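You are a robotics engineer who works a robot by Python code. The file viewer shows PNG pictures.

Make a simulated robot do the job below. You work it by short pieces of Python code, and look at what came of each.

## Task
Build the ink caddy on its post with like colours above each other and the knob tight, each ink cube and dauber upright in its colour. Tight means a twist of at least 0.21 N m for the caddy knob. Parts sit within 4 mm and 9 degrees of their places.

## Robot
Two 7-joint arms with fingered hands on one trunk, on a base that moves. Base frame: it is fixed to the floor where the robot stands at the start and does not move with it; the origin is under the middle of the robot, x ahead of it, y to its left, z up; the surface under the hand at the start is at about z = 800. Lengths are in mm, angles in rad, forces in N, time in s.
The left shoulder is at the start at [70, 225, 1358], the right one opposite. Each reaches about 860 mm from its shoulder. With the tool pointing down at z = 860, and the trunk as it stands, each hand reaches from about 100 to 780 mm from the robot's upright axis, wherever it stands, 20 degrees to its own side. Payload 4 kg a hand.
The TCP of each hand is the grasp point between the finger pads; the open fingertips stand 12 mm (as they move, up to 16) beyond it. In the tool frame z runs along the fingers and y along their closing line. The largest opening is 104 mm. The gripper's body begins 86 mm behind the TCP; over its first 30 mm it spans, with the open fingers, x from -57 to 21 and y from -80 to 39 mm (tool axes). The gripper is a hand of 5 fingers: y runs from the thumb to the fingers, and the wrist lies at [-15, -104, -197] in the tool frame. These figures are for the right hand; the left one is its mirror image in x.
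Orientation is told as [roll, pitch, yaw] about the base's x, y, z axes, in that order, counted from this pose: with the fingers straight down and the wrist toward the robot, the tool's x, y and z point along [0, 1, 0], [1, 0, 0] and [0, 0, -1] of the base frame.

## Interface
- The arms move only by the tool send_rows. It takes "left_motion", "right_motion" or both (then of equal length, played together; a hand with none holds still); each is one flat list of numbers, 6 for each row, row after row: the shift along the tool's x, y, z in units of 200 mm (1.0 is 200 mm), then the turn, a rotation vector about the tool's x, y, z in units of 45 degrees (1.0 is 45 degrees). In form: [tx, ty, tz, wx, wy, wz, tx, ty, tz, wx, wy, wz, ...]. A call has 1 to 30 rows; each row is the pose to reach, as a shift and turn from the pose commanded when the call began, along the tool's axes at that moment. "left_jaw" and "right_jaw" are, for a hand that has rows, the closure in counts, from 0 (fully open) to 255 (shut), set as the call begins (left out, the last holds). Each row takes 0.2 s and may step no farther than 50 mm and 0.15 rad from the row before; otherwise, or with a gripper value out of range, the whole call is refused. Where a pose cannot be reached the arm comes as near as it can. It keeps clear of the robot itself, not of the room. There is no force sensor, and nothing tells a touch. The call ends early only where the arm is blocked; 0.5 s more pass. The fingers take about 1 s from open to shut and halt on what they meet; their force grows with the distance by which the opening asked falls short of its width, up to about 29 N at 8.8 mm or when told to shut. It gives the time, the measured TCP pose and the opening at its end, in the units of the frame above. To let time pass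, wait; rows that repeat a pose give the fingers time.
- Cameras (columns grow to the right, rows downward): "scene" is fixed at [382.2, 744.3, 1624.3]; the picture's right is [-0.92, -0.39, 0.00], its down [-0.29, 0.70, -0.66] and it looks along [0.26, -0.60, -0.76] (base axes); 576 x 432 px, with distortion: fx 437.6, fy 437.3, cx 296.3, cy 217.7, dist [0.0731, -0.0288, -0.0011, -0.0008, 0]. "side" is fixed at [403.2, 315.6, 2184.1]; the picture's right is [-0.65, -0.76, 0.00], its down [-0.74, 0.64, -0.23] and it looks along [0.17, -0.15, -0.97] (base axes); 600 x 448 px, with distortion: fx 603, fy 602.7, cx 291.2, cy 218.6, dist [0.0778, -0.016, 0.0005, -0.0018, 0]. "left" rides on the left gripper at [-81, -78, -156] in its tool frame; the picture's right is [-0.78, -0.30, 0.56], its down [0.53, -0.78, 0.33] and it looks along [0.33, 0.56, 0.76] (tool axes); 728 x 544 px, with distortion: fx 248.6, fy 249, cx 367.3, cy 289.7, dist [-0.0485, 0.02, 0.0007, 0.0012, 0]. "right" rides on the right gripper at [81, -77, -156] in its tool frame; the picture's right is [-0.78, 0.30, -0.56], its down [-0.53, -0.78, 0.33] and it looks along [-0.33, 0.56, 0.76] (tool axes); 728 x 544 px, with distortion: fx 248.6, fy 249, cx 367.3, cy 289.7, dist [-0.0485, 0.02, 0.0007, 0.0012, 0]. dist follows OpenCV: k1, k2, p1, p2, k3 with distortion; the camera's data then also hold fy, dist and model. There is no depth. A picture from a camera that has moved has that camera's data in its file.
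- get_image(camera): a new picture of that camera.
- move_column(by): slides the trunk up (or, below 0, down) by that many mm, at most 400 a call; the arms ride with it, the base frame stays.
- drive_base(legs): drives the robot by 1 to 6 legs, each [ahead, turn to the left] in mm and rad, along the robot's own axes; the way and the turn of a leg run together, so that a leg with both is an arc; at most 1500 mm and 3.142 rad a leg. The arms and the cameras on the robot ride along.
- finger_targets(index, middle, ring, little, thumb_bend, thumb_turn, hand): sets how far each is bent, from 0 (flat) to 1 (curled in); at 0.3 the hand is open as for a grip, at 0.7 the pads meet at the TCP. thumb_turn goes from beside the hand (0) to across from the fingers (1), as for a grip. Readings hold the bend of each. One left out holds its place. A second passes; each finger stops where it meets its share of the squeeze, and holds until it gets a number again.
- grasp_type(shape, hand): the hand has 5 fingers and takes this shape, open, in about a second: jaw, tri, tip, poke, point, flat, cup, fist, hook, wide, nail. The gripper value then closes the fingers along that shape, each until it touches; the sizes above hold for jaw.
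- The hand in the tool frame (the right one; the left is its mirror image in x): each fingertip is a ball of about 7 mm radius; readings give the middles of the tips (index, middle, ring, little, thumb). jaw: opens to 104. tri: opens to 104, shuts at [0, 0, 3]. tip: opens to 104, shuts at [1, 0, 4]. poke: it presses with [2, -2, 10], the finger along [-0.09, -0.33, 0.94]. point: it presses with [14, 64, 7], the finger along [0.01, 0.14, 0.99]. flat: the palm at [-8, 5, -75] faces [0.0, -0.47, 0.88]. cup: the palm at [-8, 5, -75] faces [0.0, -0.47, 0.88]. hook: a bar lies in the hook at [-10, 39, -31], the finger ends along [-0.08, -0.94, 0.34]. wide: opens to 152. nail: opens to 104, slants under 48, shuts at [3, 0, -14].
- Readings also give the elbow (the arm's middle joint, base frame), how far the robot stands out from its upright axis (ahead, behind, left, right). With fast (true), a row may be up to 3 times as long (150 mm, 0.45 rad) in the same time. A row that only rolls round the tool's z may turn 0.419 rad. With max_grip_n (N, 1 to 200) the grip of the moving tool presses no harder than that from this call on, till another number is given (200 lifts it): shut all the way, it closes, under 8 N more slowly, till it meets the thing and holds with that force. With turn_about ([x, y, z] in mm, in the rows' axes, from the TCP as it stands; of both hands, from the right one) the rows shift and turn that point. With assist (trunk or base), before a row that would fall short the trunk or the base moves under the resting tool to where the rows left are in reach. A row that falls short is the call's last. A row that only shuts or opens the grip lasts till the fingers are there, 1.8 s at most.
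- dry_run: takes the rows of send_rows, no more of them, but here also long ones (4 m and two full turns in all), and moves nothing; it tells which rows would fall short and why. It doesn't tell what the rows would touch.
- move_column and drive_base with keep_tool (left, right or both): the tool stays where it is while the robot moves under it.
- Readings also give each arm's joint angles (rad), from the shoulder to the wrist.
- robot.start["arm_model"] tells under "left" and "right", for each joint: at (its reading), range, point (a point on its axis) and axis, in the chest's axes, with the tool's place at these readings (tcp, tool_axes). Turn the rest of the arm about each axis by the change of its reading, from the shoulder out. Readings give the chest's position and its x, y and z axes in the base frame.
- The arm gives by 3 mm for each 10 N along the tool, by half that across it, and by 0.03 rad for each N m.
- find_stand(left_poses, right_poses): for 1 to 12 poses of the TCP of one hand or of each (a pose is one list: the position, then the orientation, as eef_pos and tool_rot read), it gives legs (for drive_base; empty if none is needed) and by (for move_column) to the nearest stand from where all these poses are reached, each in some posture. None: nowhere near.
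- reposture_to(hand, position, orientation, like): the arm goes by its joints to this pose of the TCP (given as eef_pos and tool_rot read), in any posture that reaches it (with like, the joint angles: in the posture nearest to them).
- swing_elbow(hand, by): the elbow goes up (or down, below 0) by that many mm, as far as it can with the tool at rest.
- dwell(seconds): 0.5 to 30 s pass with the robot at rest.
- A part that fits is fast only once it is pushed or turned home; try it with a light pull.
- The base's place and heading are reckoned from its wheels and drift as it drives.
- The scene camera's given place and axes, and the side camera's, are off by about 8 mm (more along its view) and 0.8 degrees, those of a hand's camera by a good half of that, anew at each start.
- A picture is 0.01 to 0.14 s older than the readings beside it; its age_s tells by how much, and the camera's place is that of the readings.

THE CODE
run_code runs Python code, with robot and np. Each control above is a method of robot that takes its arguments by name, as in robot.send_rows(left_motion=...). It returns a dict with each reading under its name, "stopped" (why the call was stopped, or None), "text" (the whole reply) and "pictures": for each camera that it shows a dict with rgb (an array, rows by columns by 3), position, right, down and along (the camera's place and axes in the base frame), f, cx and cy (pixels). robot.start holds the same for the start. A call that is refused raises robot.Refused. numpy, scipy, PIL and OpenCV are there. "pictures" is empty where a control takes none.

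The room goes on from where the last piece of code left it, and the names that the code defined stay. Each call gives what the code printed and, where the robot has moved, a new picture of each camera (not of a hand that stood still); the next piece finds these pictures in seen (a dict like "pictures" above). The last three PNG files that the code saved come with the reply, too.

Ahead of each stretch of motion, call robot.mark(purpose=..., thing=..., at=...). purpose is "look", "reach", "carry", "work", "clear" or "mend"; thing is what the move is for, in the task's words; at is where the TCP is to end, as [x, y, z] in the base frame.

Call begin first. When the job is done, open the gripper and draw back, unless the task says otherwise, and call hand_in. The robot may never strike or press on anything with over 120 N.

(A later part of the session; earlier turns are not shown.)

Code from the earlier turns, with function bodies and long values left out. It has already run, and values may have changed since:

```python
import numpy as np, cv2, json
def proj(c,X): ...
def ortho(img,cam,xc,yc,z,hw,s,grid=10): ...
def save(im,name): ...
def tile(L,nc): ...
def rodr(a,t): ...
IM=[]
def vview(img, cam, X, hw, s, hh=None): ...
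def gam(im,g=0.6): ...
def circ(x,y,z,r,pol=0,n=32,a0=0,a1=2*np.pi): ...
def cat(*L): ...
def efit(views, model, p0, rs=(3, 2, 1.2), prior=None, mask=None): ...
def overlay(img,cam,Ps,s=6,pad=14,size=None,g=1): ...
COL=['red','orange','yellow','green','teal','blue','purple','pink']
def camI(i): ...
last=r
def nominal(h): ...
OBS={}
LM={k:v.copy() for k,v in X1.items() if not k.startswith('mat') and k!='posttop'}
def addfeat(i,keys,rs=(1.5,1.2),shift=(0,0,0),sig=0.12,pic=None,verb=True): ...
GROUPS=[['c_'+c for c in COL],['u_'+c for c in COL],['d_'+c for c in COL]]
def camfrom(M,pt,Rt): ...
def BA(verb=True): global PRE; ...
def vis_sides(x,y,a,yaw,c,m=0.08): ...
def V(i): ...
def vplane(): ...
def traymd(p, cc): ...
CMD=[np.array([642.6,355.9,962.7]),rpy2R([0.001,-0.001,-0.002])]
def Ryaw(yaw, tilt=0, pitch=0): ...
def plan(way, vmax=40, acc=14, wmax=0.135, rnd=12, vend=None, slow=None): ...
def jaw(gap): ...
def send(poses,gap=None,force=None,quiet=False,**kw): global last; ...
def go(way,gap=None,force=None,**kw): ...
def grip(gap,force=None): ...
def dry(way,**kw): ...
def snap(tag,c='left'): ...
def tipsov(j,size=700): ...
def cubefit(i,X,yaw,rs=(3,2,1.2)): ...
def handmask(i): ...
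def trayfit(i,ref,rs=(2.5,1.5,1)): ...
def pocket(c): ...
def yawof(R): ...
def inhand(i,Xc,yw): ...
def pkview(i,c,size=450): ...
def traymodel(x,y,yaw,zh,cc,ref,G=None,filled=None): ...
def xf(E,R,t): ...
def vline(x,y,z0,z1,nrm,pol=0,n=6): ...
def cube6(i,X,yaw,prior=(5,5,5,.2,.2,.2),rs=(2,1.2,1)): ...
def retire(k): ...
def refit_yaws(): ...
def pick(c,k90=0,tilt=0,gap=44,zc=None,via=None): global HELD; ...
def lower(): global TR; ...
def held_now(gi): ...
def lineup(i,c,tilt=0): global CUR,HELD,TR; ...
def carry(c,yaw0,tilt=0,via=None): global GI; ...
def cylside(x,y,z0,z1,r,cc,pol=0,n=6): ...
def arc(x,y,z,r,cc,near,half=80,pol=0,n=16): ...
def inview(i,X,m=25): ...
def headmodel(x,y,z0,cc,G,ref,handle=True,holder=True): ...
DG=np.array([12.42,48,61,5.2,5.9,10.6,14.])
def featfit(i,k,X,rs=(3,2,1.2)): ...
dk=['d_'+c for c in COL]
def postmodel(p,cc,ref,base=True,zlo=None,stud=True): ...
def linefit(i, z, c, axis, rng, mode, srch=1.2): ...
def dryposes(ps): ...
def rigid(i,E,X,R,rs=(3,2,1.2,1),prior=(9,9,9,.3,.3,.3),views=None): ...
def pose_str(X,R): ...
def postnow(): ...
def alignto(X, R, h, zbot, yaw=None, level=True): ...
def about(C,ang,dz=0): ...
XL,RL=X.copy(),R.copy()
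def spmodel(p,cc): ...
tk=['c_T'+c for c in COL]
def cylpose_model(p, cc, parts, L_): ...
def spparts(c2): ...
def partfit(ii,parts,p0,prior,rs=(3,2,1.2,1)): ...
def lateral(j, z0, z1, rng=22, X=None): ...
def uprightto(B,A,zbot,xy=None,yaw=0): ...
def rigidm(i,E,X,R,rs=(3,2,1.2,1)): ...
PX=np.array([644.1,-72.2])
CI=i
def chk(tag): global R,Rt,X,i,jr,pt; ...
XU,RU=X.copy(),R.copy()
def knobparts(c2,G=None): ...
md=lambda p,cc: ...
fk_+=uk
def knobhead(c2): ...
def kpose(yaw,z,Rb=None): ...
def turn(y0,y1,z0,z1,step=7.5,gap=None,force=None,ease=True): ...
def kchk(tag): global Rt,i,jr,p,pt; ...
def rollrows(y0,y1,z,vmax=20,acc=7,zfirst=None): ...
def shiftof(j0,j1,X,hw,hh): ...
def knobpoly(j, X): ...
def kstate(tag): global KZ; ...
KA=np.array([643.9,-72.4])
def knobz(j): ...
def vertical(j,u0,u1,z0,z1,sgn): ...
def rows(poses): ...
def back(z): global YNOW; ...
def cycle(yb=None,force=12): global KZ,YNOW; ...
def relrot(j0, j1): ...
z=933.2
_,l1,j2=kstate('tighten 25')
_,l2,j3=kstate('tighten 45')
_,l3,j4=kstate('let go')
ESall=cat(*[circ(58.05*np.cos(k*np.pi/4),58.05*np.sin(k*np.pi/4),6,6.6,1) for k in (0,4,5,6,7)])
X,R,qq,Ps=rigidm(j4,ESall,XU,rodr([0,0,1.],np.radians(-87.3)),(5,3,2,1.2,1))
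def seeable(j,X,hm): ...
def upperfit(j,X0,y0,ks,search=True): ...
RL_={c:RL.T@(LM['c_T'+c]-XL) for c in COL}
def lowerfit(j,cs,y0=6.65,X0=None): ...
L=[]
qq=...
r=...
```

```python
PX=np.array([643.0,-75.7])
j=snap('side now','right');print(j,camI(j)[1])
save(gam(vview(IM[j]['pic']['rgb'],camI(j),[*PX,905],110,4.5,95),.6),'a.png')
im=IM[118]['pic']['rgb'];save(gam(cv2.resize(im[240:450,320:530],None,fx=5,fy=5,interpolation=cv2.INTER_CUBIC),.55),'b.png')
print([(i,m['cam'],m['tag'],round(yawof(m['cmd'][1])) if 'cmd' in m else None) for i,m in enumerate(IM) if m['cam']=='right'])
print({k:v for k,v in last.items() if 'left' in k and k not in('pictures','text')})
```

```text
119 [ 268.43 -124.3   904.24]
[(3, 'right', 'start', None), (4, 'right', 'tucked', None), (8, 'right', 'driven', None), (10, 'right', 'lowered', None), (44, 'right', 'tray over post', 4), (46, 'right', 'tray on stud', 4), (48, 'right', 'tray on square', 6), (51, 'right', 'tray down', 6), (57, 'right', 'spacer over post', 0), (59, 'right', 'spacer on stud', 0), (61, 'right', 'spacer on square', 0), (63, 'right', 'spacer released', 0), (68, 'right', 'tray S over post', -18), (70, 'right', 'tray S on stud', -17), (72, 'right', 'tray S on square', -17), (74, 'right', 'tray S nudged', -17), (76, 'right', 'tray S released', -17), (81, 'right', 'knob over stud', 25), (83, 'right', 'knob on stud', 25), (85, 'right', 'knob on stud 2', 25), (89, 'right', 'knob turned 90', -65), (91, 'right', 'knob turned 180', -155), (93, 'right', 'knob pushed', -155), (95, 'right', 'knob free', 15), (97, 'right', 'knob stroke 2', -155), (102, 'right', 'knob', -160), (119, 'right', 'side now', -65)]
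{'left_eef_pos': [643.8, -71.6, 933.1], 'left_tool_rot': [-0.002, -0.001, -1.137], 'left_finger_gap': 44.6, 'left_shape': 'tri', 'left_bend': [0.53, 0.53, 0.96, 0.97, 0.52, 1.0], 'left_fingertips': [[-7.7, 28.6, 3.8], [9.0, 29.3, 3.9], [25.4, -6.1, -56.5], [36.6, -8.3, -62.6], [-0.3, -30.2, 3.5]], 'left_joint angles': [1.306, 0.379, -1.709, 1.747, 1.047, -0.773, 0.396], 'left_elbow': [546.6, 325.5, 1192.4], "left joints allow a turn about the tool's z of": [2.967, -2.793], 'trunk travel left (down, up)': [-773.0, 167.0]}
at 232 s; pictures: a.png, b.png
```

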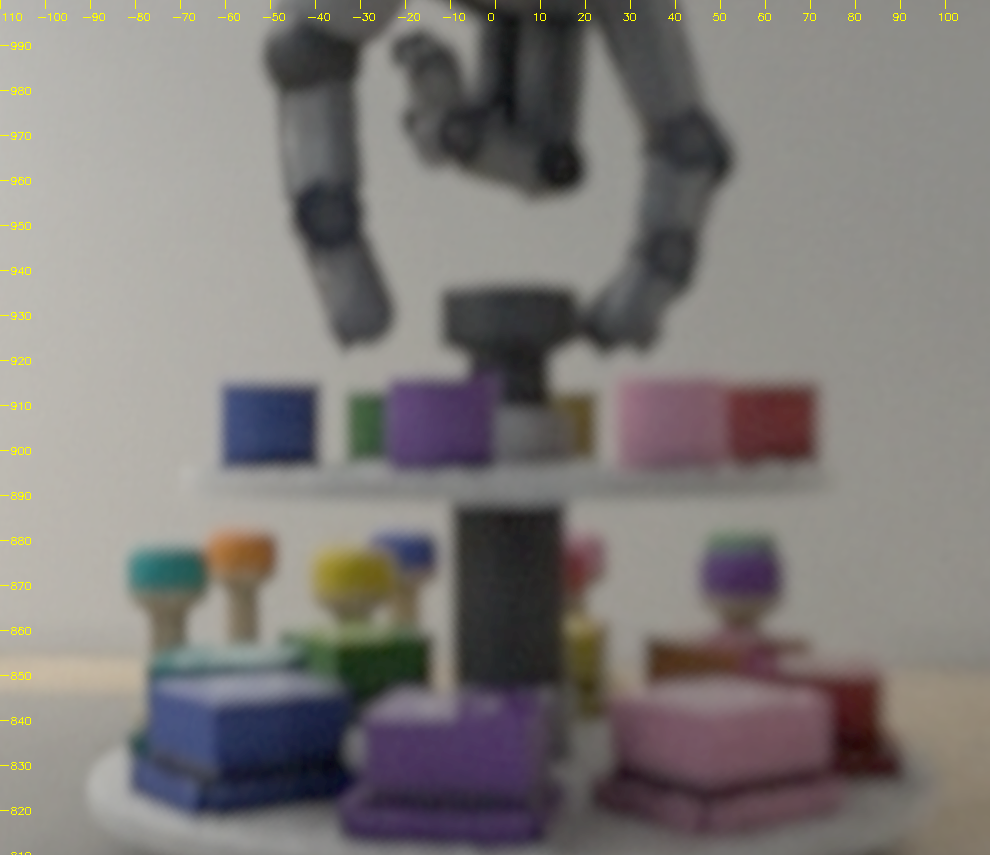

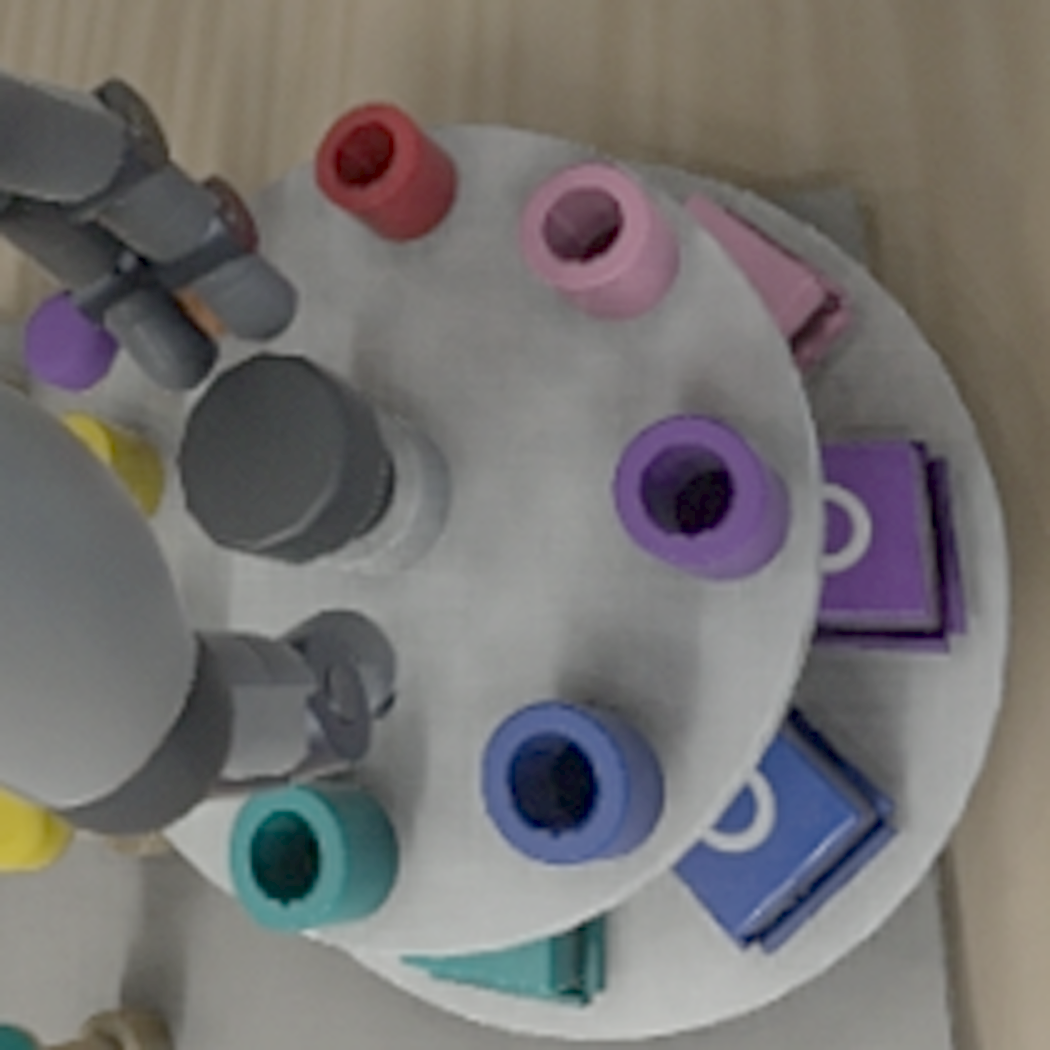

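```python
UY=-95.8
CUP={c:np.r_[PX+58.05*np.array([np.cos(np.radians(UY+45*k)),np.sin(np.radians(UY+45*k))]),912.2] for k,c in enumerate(COL)}
def handpts(g):
    ch=[[(0,-(g/2+7.7),6,7.5),(0,-(g/2+15.5),-16,8.5),(0,-(g/2+20),-50,12)]]
    for x in(-8,9): ch.append([(x,g/2+7,6.5,7),(x,g/2+17,-8,7),(x,g/2+23,-30,8),(x,g/2+8,-70,10)])
    ch+=[[(26,-8,-32,8),(26,15,-25,8)],[(42,-8,-38,8),(42,12,-32,8)],[(-10,-35,-70,16),(-10,20,-75,14)]]
    return np.vstack([np.linspace(a,b,8) for c in ch for a,b in zip(c[:-1],c[1:])])
def clear(p,R,g,placed,standing,skip=None):
    H=handpts(g);P=p+H[:,:3]@R.T;O={'knob':(*PX,15.5,906,933),'tray':(*PX,72,890,894.5),'low':(*PX,95,810,851)}
    for c in COL:
        if c!=skip: O['cup '+c]=(*CUP[c][:2],11,894,912.2)
    for c in placed: O['head '+c]=(*CUP[c][:2],12.4,912,928)
    for c in standing: O['d '+c]=(*LM['d_'+c][:2],12.4,807,868.3)
    out={}
    for k,(x,y,r,z0,z1) in O.items():
        dr=np.clip(np.hypot(P[:,0]-x,P[:,1]-y)-r,0,None);dz=np.clip(np.maximum(P[:,2]-z1,z0-P[:,2]),0,None)
        out[k]=(np.hypot(dr,dz)-H[:,3]).min()
    k=min(out,key=out.get);return round(out[k],1),k
SEQ=[('red',-85,-85),('pink',-55,-80),('green',-40,-30),('teal',-70,-85),('blue',-50,-50),('orange',-50,-50),('yellow',-55,-25),('purple',-55,-20)]
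pl=[];st=list(COL)
for c,a,b in SEQ:
    st.remove(c);X=LM['d_'+c]
    ca=min(clear(np.r_[X[:2],z],Ryaw(a),38,pl,st) for z in np.arange(865,960,4.));cb=min(clear(np.r_[CUP[c][:2],z],Ryaw(b),32,pl,st,c) for z in np.arange(924.5,960,4.))
    print(c,CUP[c],'pick',ca,'place',cb,end='  ');dryposes([(np.r_[X[:2],965],Ryaw(a)),(np.r_[X[:2],864],Ryaw(a)),(np.r_[X[:2],995],Ryaw(a)),(np.r_[CUP[c][:2],995],Ryaw(b)),(np.r_[CUP[c][:2],922],Ryaw(b))]);pl.append(c)
for c in COL:
    LM['u_N'+c]=CUP[c].copy()
nk=['u_N'+c for c in COL];GROUPS.append(nk);fk_+=nk
L=addfeat(118,nk)
i=118;X=LM['d_teal'];save(tile([gam(vview(IM[k]['pic']['rgb'],camI(k),[*LM['d_'+c][:2],840],25,8,40),.6) for k,c in((118,'teal'),(118,'orange'),(10,'teal'))],3),'a.png')
```

```text
red [ 637.13 -133.45  912.2 ] pick (np.float64(1.7), 'd purple') place (np.float64(5.6), 'knob')  every row is in reach

pink [ 598.01 -112.39  912.2 ] pick (np.float64(8.4), 'd green') place (np.float64(4.4), 'cup purple')  every row is in reach

green [687.99 -39.01 912.2 ] pick (np.float64(34.0), 'd purple') place (np.float64(4.1), 'cup teal')  every row is in reach

teal [648.87 -17.95 912.2 ] pick (np.float64(2.2), 'd yellow') place (np.float64(1.1), 'knob')  every row is in reach

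blue [606.31 -30.71 912.2 ] pick (np.float64(18.1), 'd orange') place (np.float64(2.9), 'knob')  every row is in reach

orange [ 679.69 -120.69  912.2 ] pick (np.float64(72.3), 'd yellow') place (np.float64(4.6), 'knob')  every row is in reach

yellow [700.75 -81.57 912.2 ] pick (np.float64(21.1), 'low') place (np.float64(7.8), 'knob')  every row is in reach

purple [585.25 -69.83 912.2 ] pick (np.float64(0.6), 'low') place (np.float64(0.8), 'knob')  every row is in reach

118 u_Nred(0.1,-0.1) u_Nteal(-0.1,0.1) u_Nblue(-0.1,0.1) u_Npurple(-0.0,0.0) u_Npink(-0.0,-0.0)
at 232 s; pictures: scene, side, a.png
```

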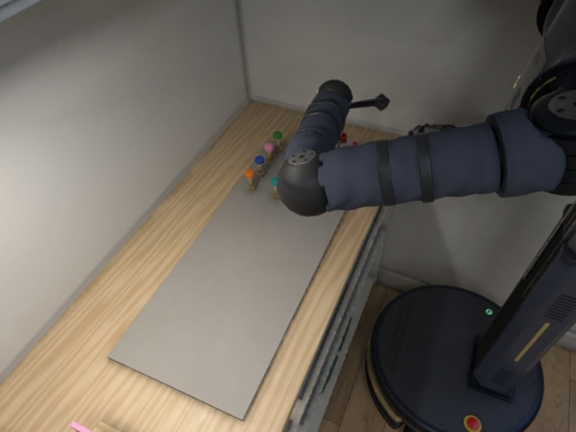

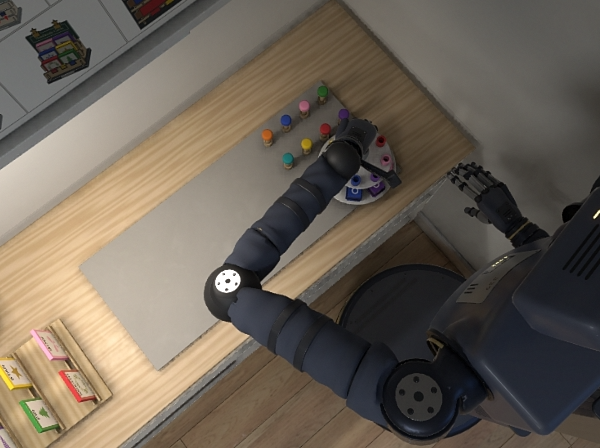

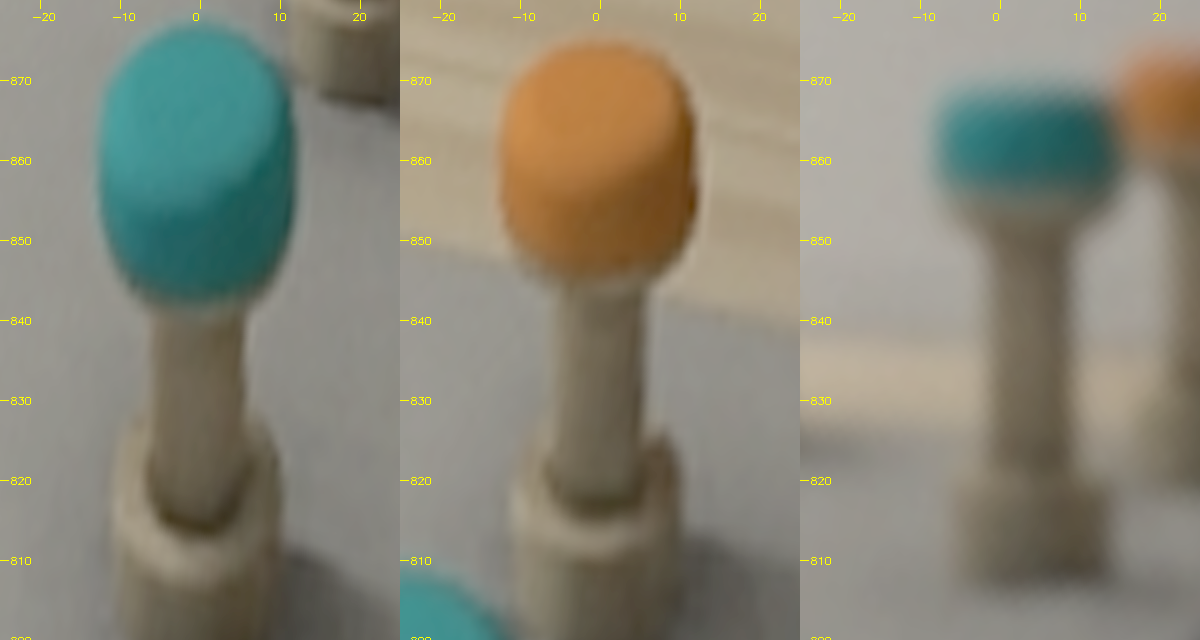

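```python
def clearall(p,R,g,zs):
    H=handpts(g);O={'knob':(*PX,15.5,906,933),'tray':(*PX,72,890,894.5),'low':(*PX,93,810,851)}
    for c in COL: O['cup '+c]=(*CUP[c][:2],11,894,912.2);O['head '+c]=(*CUP[c][:2],12.4,912,927);O['d '+c]=(*LM['d_'+c][:2],12.4,807,867.3)
    P=np.vstack([np.r_[p[:2],z]+H[:,:3]@R.T for z in zs]);r_=np.tile(H[:,3],len(zs));out={}
    for k,(x,y,r,z0,z1) in O.items():
        dr=np.clip(np.hypot(P[:,0]-x,P[:,1]-y)-r,0,None);dz=np.clip(np.maximum(P[:,2]-z1,z0-P[:,2]),0,None);out[k]=(np.hypot(dr,dz)-r_).min()
    return out
YS=np.arange(-120,1,10);far=['pink','green','blue','orange']
PK={(c,y):clearall(LM['d_'+c],Ryaw(y),37,np.arange(865,960,5.)) for c in COL for y in YS if not(c in far and y<-60)}
PL={(c,y):clearall(CUP[c],Ryaw(y),30,np.arange(925,960,5.)) for c in COL for y in YS}
def mc(D,c,placed): 
    return min((v,k) for k,v in D.items() if not k.endswith(' '+c) and not(k.startswith('head') and k[5:] not in placed) and not(k.startswith('d ') and k[2:] in placed))
S={(frozenset(),-65):(0,[])}
for n in range(8):
    N={}
    for (s_,y0),(co,path) in S.items():
        for c in COL:
            if c in s_: continue
            A=[(y,mc(PK[c,y],c,s_)) for y in YS if (c,y) in PK];B=[(y,mc(PL[c,y],c,s_)) for y in YS]
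            for y1,m1 in A:
                if m1[0]<4: continue
                for y2,m2 in B:
                    if m2[0]<2.5: continue
                    cc=co+abs(y1-y0)*.5+abs(y2-y1)+12*max(0,8-m1[0])+12*max(0,7-m2[0]);k=(s_|{c},y2)
                    if k not in N or cc<N[k][0]: N[k]=(cc,path+[(c,int(y1),int(y2),round(m1[0],1),m1[1],round(m2[0],1),m2[1])])
    S=N
b=min(S.values());print(b[0]);[print(x) for x in b[1]]
```

```text
158.90642014765555
('blue', -20, -20, np.float64(25.7), 'd orange', np.float64(5.3), 'knob')
('orange', -30, -30, np.float64(29.6), 'd teal', np.float64(9.1), 'knob')
('teal', -30, -30, np.float64(21.7), 'd yellow', np.float64(7.1), 'cup green')
('green', -60, -70, np.float64(14.0), 'd pink', np.float64(6.5), 'cup yellow')
('purple', -80, -70, np.float64(6.7), 'd red', np.float64(6.5), 'cup pink')
('yellow', -30, -30, np.float64(13.7), 'low', np.float64(10.3), 'knob')
('pink', -30, -30, np.float64(30.2), 'd red', np.float64(7.1), 'cup red')
('red', -80, -80, np.float64(8.9), 'low', np.float64(7.7), 'knob')
at 232 s; pictures: none, as the robot has not moved
```

```python
SEQ={'blue':(-25,-22),'orange':(-30,-30),'teal':(-30,-30),'green':(-60,-68),'purple':(-80,-70),'yellow':(-30,-30),'pink':(-30,-30),'red':(-80,-80)}
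c='blue';X=LM['d_'+c];R=Ryaw(SEQ[c][0])
way=[(np.r_[CMD[0][:2],968],CMD[1]),(np.r_[X[0]-40,X[1]-12,950],R),(np.r_[X[:2],915],R),(np.r_[X[:2],887],R)]
assert dryposes(way+[(np.r_[X[:2],863],R)])
robot.mark(purpose='reach',thing='blue dauber',at=[round(X[0],1),round(X[1],1),865])
go(way)
i=snap('over blue');L=addfeat(i,fk_,rs=(3,2,1.2));BA()
print(IM[i]['T'][0]-CMD[0],LM['d_blue'],last['left_joint angles'])
save(gam(cv2.resize(IM[i]['pic']['rgb'][200:480,250:560],None,fx=3.5,fy=3.5,interpolation=cv2.INTER_CUBIC),.6),'a.png');save(tile(L,6),'b.png')
```

```text
every row is in reach

t 234.9 n 11 cmd [827.18 -17.73 887.  ] err [-0.88 -0.87  1.2 ] [-1.  0. -6.] gap 44.5 elbow [551.9, 272.2, 1168.4] chestz 1277.2 
120 d_red(0.2,-0.3) d_yellow(-0.0,-0.1) d_green(0.6,-0.8) d_teal(-0.3,0.0) d_blue(0.3,-0.3) d_pink(0.0,-0.7) u_Nyellow(-0.6,-0.4)
chi2 612 dof 1042 pre [-0.56 -0.65 -1.52] left mount [ -78.94  -78.72 -155.86] [-1.1   3.2  -0.07 -5.41 -3.67 -4.69] sd [0.37 0.25 0.52 0.37 0.41 0.37]
pose devs {114: [-0.2, -0.4, -0.3, -0.0, 0.3, -0.4], 115: [-0.2, -0.7, -0.2, -0.2, 0.2, -0.4], 116: [-0.5, 0.5, -0.2, 0.1, 0.2, 0.5], 117: [-0.4, 1.4, -0.7, 0.1, 0.1, 2.6], 118: [0.2, -0.4, 0.1, 0.1, -0.2, -0.5], 120: [0.2, 0.2, -0.7, 1.2, -0.0, -1.2]}
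[ 0.24 -0.74  0.33] [827.16 -17.78 861.52] [1.234, 0.218, -1.634, 1.138, 0.881, -0.785, 0.756]
at 235 s; pictures: scene, left, side, a.png, b.png
```

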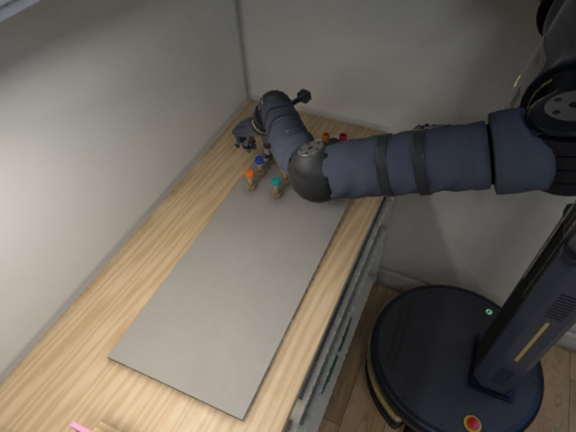

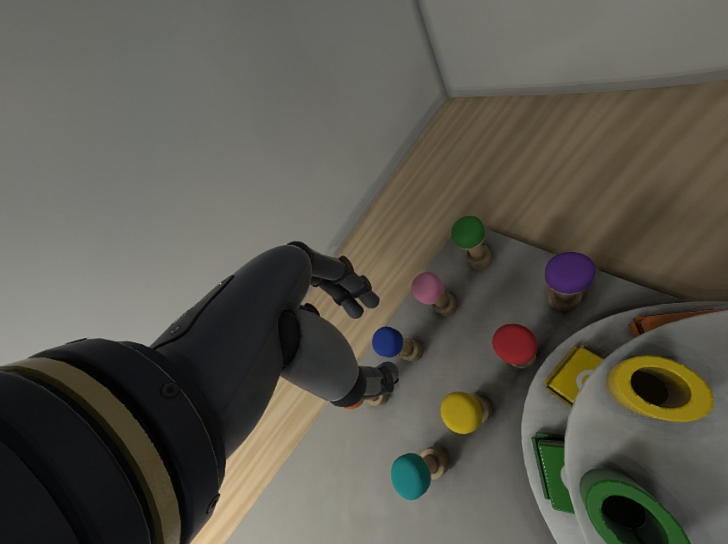

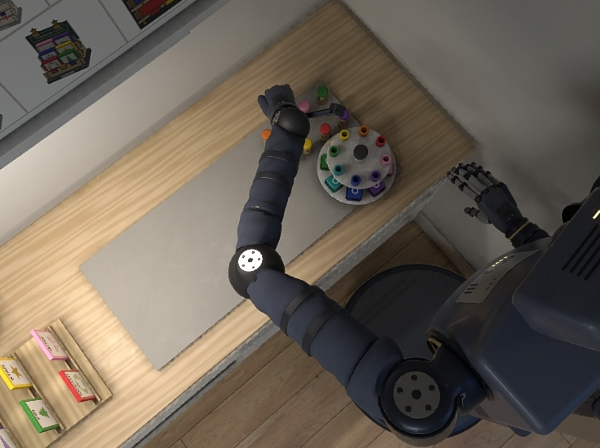

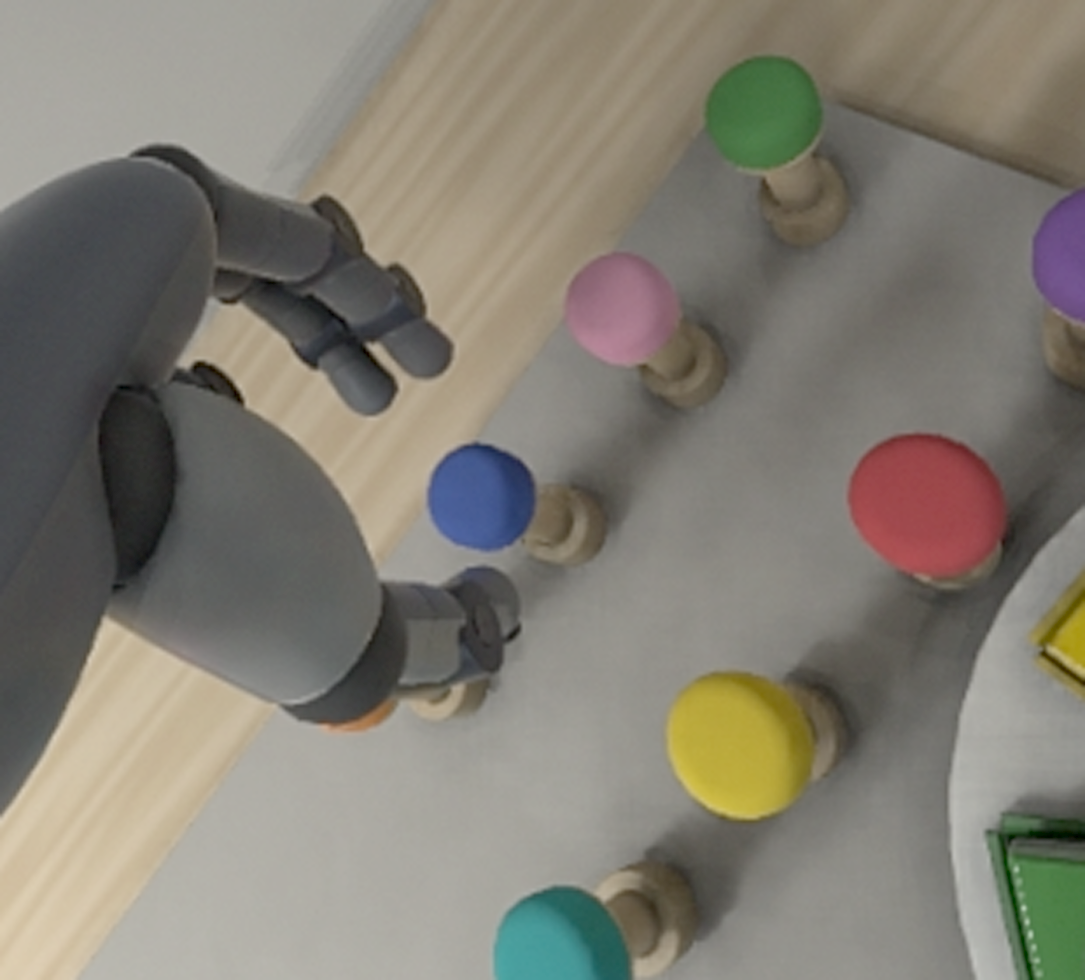

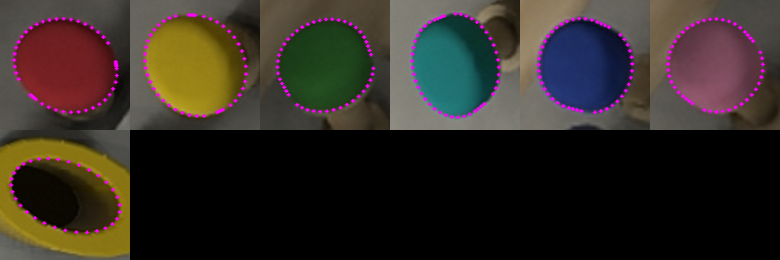

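```python
def dparts(cc,bottom=True,head=True):
    v=cc[1]-[0,0,30];el=np.arctan2(v[2],np.linalg.norm(v[:2]));top=min(44,46-11*np.tan(el));E=[]
    if head: E.append(headmodel(0,0,0,cc,DG,np.zeros(3),False,False))
    if bottom: E+=[cylside(0,0,2,top,DG[4],cc,n=10),arc(0,0,0,DG[4],cc,True,70,n=10)]
    return cat(*E)
GO=np.array([.6,-.7,0])
err=IM[i]['T'][0]-CMD[0];tgt=np.r_[(LM['d_'+c]-R@GO)[:2],864.8]-err
retire('d_'+c)
go([(tgt,R)],gap=38,vmax=14,acc=8)
i1=snap('around blue');addfeat(i1,fk_);BA(False)
p,inl,med,Ps=featfit(i1,'d_'+c,LM['d_'+c]);pt,Rt=IM[i1]['T'];print('head in tool',Rt.T@(np.r_[p[:2],861.2]-pt),inl,med,pt)
grip(0,10)
i2=snap('gripped blue');addfeat(i2,fk_);BA(False)
p,inl,med,Ps=featfit(i2,'d_'+c,LM['d_'+c]);pt,Rt=IM[i2]['T'];print('head in tool',Rt.T@(np.r_[p[:2],861.2]-pt),p-LM['d_'+c][:2],inl,med,pt,last['left_fingertips'])
save(tile([gam(cv2.resize(IM[k]['pic']['rgb'][270:400,310:440],None,fx=5,fy=5,interpolation=cv2.INTER_CUBIC),.6) for k in(i1,i2)],2),'a.png')
j=snap('gripped blue','right');save(gam(vview(IM[j]['pic']['rgb'],camI(j),[*LM['d_'+c][:2],860],70,6,60),.6),'b.png')
```

```text
t 236.1 n 4 cmd [827.31 -17.88 864.47] err [-1.61 -0.32 -1.27] [-1.  0. -6.] gap 37.9 elbow [546.0, 271.3, 1153.1] chestz 1277.2 
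121 d_yellow(-0.6,0.2) d_green(-0.6,0.9)
head in tool [0.25 0.32 2.59] 1.0 0.0955762321518901 [826.56 -18.03 863.79]
t 237.4 n 1 cmd [827.31 -17.88 864.47] err [-1.51 -0.12 -0.87] [-1.  0. -6.] gap 19.8 elbow [546.3, 270.0, 1158.0] chestz 1277.2 
122 d_yellow(-0.3,0.3) d_green(-0.6,0.9)
head in tool [ 0.17 -0.96  3.03] [-1.51  0.45] 0.717391304347826 0.17459464631000432 [826.44 -17.86 864.23] [[-9.4, 14.9, 3.7], [9.4, 15.5, 3.3], [25.3, -7.1, -55.6], [37.2, -7.9, -62.1], [-0.4, -20.6, 2.5]]
at 237 s; pictures: scene, left, side, a.png, b.png
```

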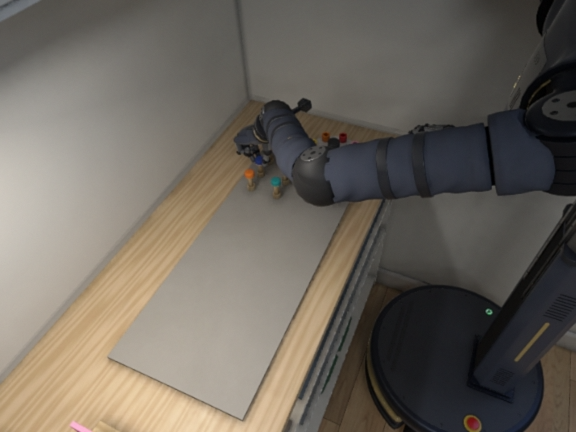

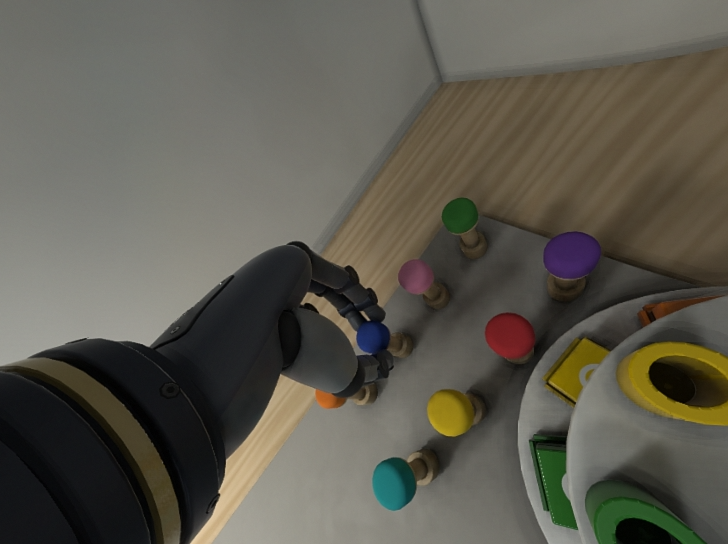

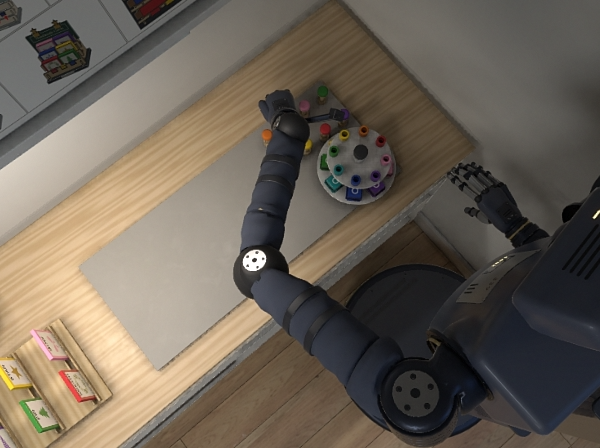

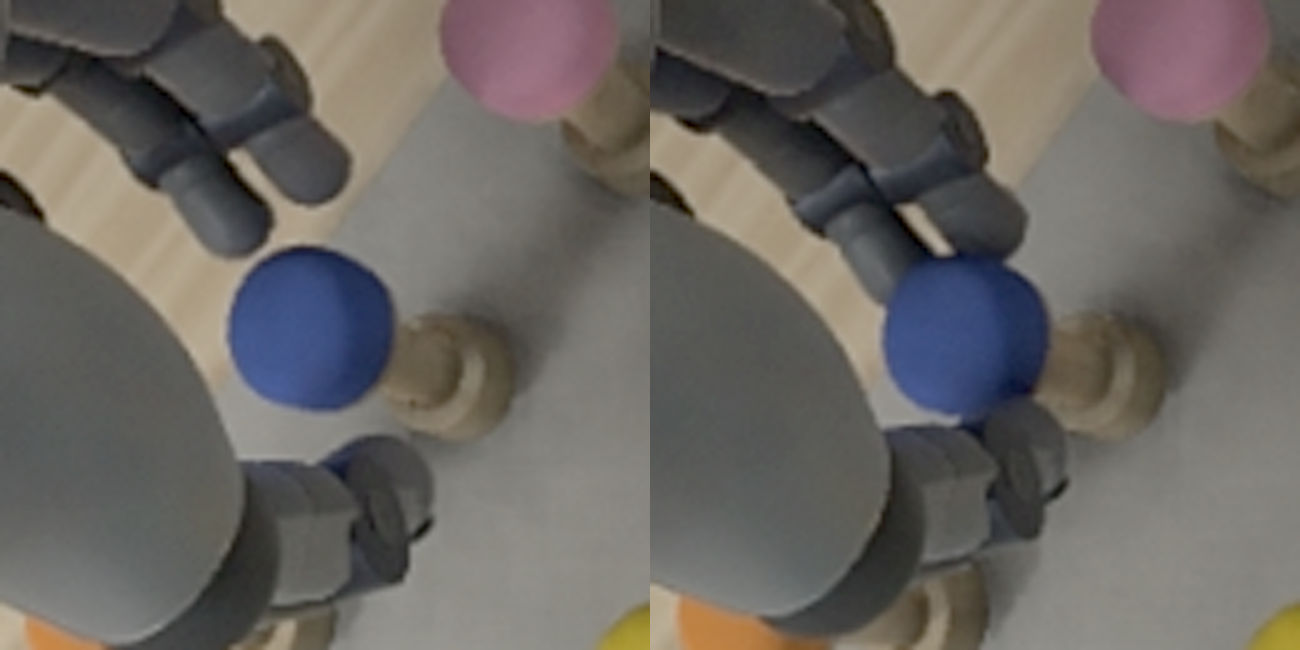

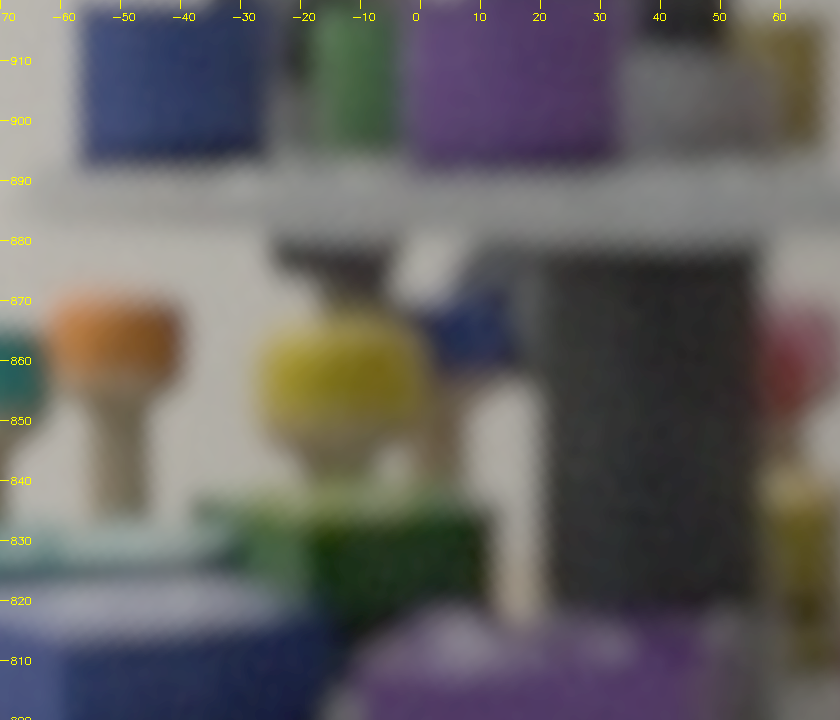

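```python
robot.mark(purpose='carry',thing='blue dauber',at=[round(CUP[c][0],1),round(CUP[c][1],1),925])
go([(CMD[0]+[0,0,28],R)],vmax=9,acc=5)
i=snap('blue lifted');addfeat(i,fk_);BA(False);pt,Rt=IM[i]['T']
B0=pt+Rt@[0,0,57.0]
p,q,Ps=partfit([i],dparts,np.r_[B0,0,0],(5,5,.3,.1,.1));print(p,q,'bottom in tool',Rt.T@(p[:3]-pt),np.degrees(p[3:]))
save(np.hstack([overlay(*V(i),Ps[0],size=650,pad=25,g=.6),gam(cv2.resize(IM[i]['pic']['rgb'][300:390,345:435],(650,650),interpolation=cv2.INTER_CUBIC),.6)]),'a.png')
```

```text
t 238.9 n 5 cmd [827.31 -17.88 892.47] err [-1.51  1.08  0.63] [-1.  0. -6.] gap 18.7 elbow [554.4, 276.9, 1169.8] chestz 1277.2 
124 d_red(-0.8,0.4) d_yellow(-0.9,0.3) d_green(-0.6,0.1) d_teal(-1.1,0.4) d_purple(-0.5,0.3) d_pink(-0.8,0.1)
[826.85 -18.26 835.57   0.01   0.01] (0.79, 0.12) bottom in tool [-0.36  0.68 57.14] [0.43 0.6 ]
at 239 s; pictures: scene, left, side, a.png
```

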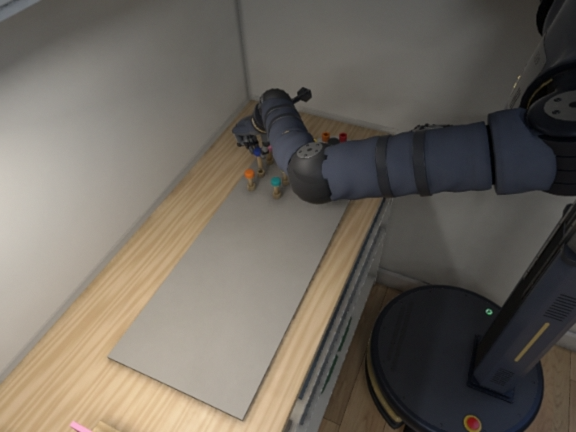

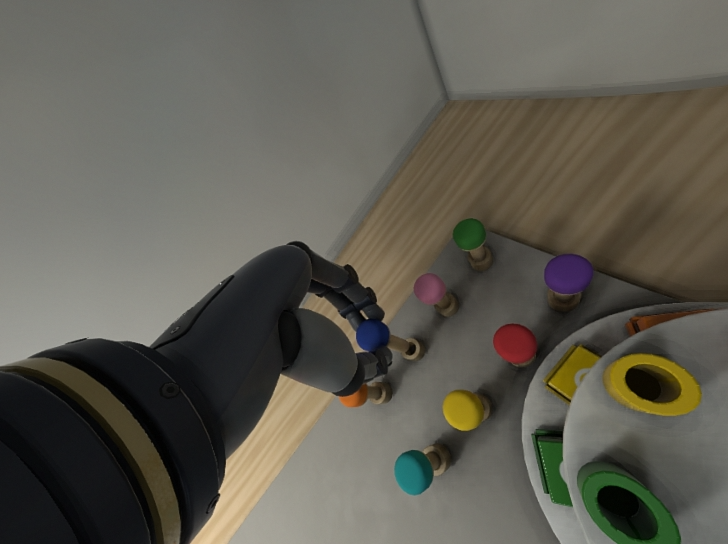

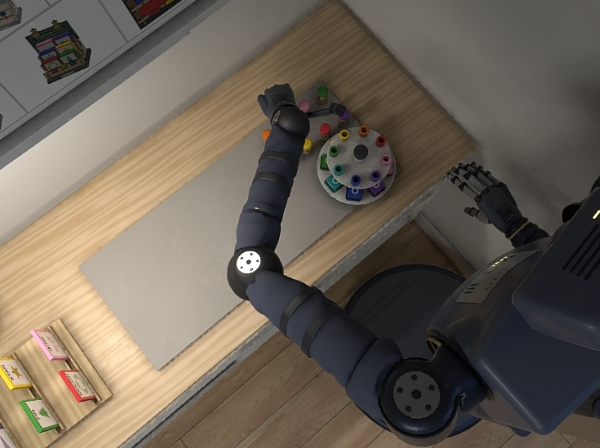

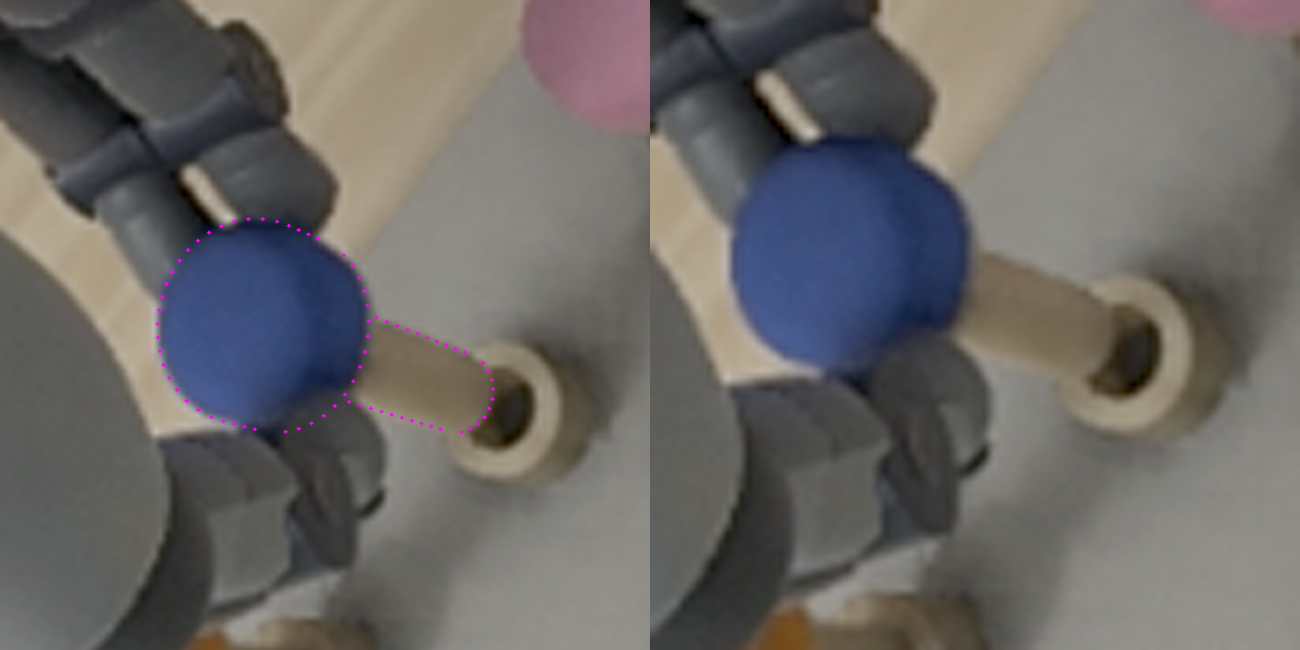

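```python
BT=Rt.T@(p[:3]-pt);R=Ryaw(SEQ[c][1]);e0=np.array([-1.2,0.3,0])
H=CUP[c]+[0,0,5]-R@BT-e0
way=[(np.r_[CMD[0][:2]+[-15,0],945],CMD[1]),(np.r_[750,-22,992],R),(np.r_[H[:2],992],R),(H,R)]
assert dryposes(way+[(H-[0,0,55],R)])
go(way,slow=(8,5))
def hovercheck(c,tag,B=None,zs=.3):
    global BT,CI
    i=snap(tag);addfeat(i,fk_);BA(False);pt,Rt=IM[i]['T'];CI=i
    p,q,Ps=partfit([i],dparts,np.r_[pt+Rt@BT,0,0],(5,5,zs,.1,.1),rs=(4,3,2,1.2,1))
    print('bottom',p[:3],'tilt',np.degrees(p[3:]),q,'in tool',Rt.T@(p[:3]-pt),'cup',LM['u_N'+c],'off',p[:3]-LM['u_N'+c],'arm err',pt-CMD[0])
    j=snap(tag,'right');X=LM['u_N'+c]
    a=overlay(*V(i),np.vstack([Ps[0],circ(*X,6.6,0,20)[0],circ(*X,11,0,30)[0]]),size=600,pad=12,g=.6)
    b=gam(vview(IM[j]['pic']['rgb'],camI(j),[*X[:2],940],50,6,50),.6)
    save(np.hstack([a,b]),'a.png')
    return i,j,p
i,j,p=hovercheck(c,'blue over cup')
```

```text
every row is in reach

t 241.6 n 12 cmd [607.02 -30.42 974.34] err [-2.42 -1.48  0.56] [ 1.  2. -6.] gap 18.6 elbow [544.2, 329.5, 1190.0] chestz 1277.4 
125 d_green(-1.2,-0.4) d_purple(-1.0,-0.4) u_Norange(-1.3,-0.2)
bottom [606.53 -30.3  918.  ] tilt [ 0.37 -0.55] (0.86, 0.12) in tool [ 0.85  0.63 57.33] cup [ 335.42  -43.04 1637.06] off [ 271.11   12.75 -719.05] arm err [-1.36 -0.5   0.99]
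at 242 s; pictures: scene, left, side, a.png
```

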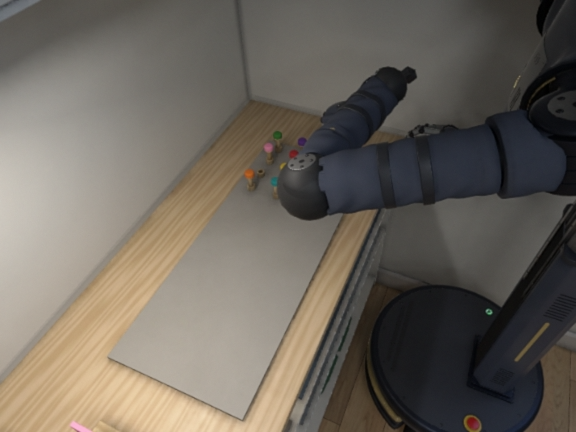

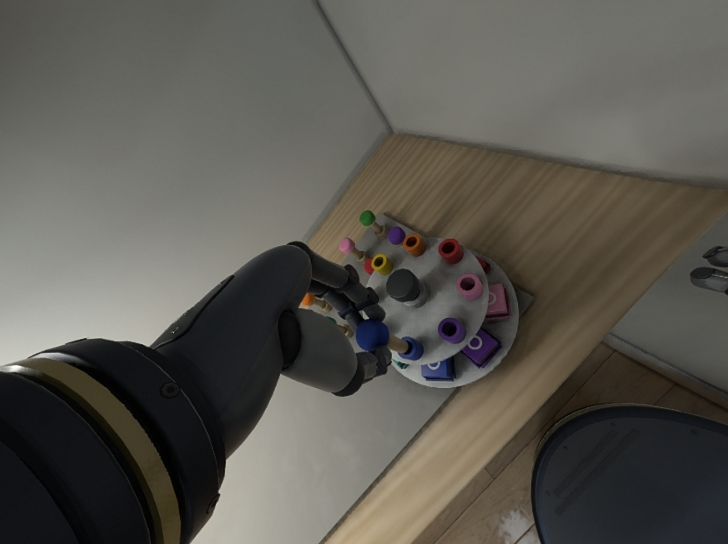

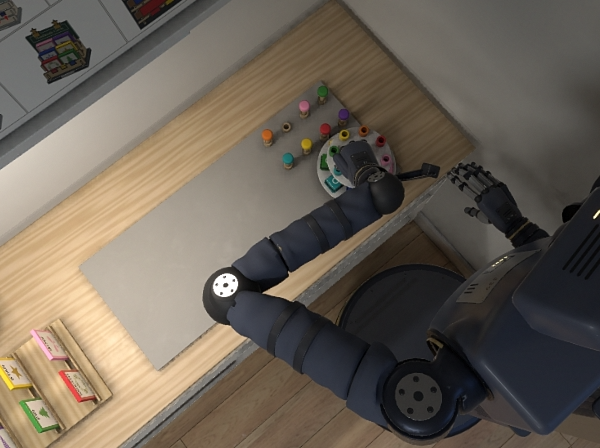

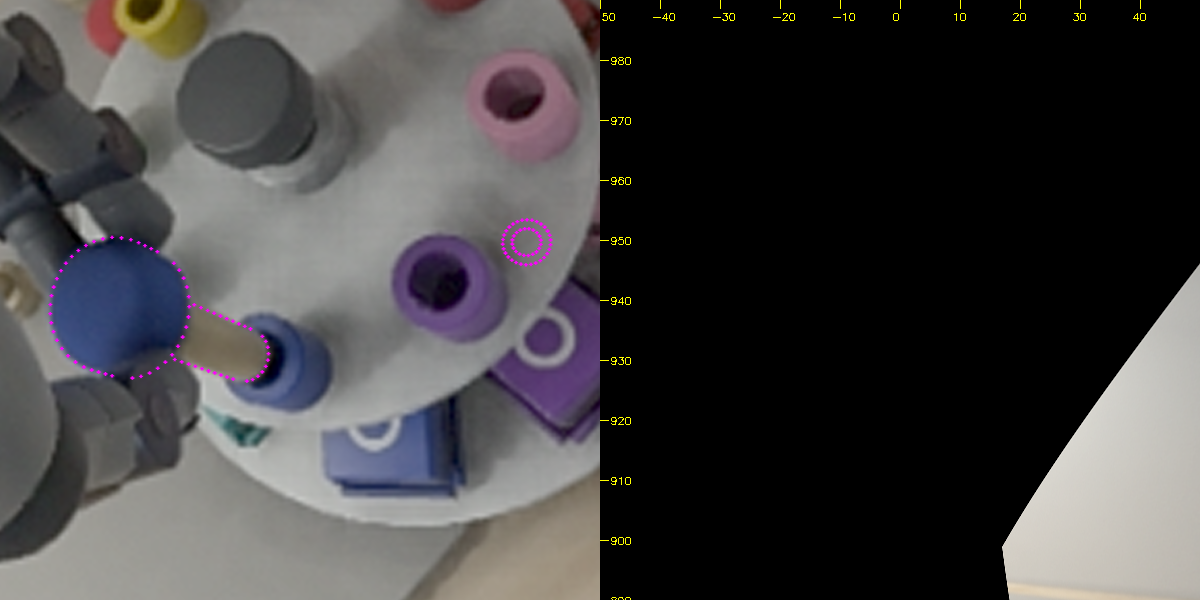

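```python
for k in list(OBS):
    if k[1].startswith('u_N') and k[0]!=118: del OBS[k]
for cc in COL: LM['u_N'+cc]=CUP[cc].copy()
GROUPS.remove(nk);GROUPS[-1]+=nk
print([LM[k][2].round(1) for k in GROUPS[-1] if k in LM])
addfeat(120,nk,rs=(3,2,1.2));addfeat(124,nk,rs=(3,2,1.2));addfeat(125,[k for k in nk if k!='u_Nblue'],rs=(3,2,1.2));BA()
for cc in COL: print(cc,LM['u_N'+cc],LM['u_N'+cc]-CUP[cc])
def hoverfit(c,i,j,zs=.3):
    global CI
    pt,Rt=IM[i]['T'];CI=i
    p,q,Ps=partfit([i],dparts,np.r_[pt+Rt@BT,0,0],(5,5,zs,.1,.1),rs=(4,3,2,1.2,1));X=LM['u_N'+c]
    print('bottom',p[:3],'tilt',np.degrees(p[3:]),q,'in tool',Rt.T@(p[:3]-pt),'cup',X,'off',p[:3]-X,'arm err',pt-IM[i]['cmd'][0])
    md=lambda p_,cc:cat(arc(p_[0],p_[1],X[2],6.6,cc,True,75,pol=1),arc(p_[0],p_[1],X[2],11,cc,False,1,n=1))
    pc,inl,med=efit([V(i)],md,X[:2],(2,1.2,1));print('cup in this picture',pc,inl,med,'off',p[:2]-pc)
    a=overlay(*V(i),np.vstack([Ps[0],circ(*X,6.6,0,20)[0],circ(*X,11,0,30)[0]]),size=600,pad=8,g=.6)
    b=gam(vview(IM[j]['pic']['rgb'],camI(j),[*X[:2],940],50,6,50),.6)
    save(np.hstack([a,b]),'a.png')
    for z0,z1,rg in((900,912,17),(924,934,12),(945,955,12)):
        m,w,e=lateral(j,z0,z1,rg,X);print('right',z0,round(m,2),round(w,2),end=' | ')
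    print('pred off',round((p[:3]-X)@e,2),e)
    return p
p=hoverfit(c,125,126)
```

```text
[np.float64(912.2), np.float64(912.3), np.float64(912.2), np.float64(912.0), np.float64(911.9), np.float64(911.9), np.float64(912.0), np.float64(912.0), np.float64(912.2), np.float64(912.2), np.float64(912.2), np.float64(912.2), np.float64(912.2), np.float64(912.2), np.float64(912.2), np.float64(912.2)]
120 u_Nyellow(-0.4,0.2)
124 u_Nyellow(-0.5,0.2) u_Ngreen(-0.4,0.2)
125 u_Nred(-0.4,0.1) u_Norange(-0.5,0.1) u_Nyellow(-0.5,0.1) u_Npurple(-0.4,-0.2) u_Npink(-0.4,-0.1)
chi2 647 dof 1076 pre [-0.56 -0.65 -1.53] left mount [ -78.91  -78.66 -155.83] [-1.09  3.17 -0.03 -5.28 -3.72 -4.75] sd [0.37 0.24 0.52 0.36 0.4  0.36]
pose devs {118: [-0.0, -0.4, -0.0, 0.7, -0.8, -0.4], 120: [0.1, 0.3, -0.7, 1.2, -0.1, -1.1], 121: [0.3, -0.5, 0.7, 0.1, 0.3, -1.5], 122: [0.1, -0.5, 0.8, -0.1, 0.2, -1.0], 124: [0.9, -0.4, -0.2, 0.5, 0.5, -1.6], 125: [0.4, 0.5, 0.5, -0.0, -0.2, 0.2]}
red [ 636.9  -133.44  912.11] [-0.24  0.01 -0.09]
orange [ 679.31 -120.56  912.09] [-0.38  0.12 -0.11]
yellow [700.31 -81.42 912.13] [-0.44  0.14 -0.07]
green [687.57 -38.82 912.09] [-0.41  0.19 -0.11]
teal [648.53 -17.96 912.09] [-0.33 -0.01 -0.11]
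blue [605.93 -30.69 912.09] [-0.38  0.03 -0.11]
purple [584.95 -69.93 912.06] [-0.3  -0.09 -0.14]
pink [ 597.74 -112.43  912.09] [-0.28 -0.04 -0.11]
bottom [606.53 -30.24 918.15] tilt [ 0.39 -0.55] (0.86, 0.12) in tool [ 0.85  0.63 57.33] cup [605.93 -30.69 912.09] off [0.6  0.45 6.06] arm err [-1.34 -0.44  1.13]
cup in this picture [605.93 -30.71] 0.9411764705882353 0.09496127861271629 off [0.59 0.47]
right 900 3.53 19.62 | right 924 3.11 11.07 | right 945 3.31 11.07 | pred off -0.27 [ 0.27 -0.96  0.  ]
at 242 s; pictures: a.png
```

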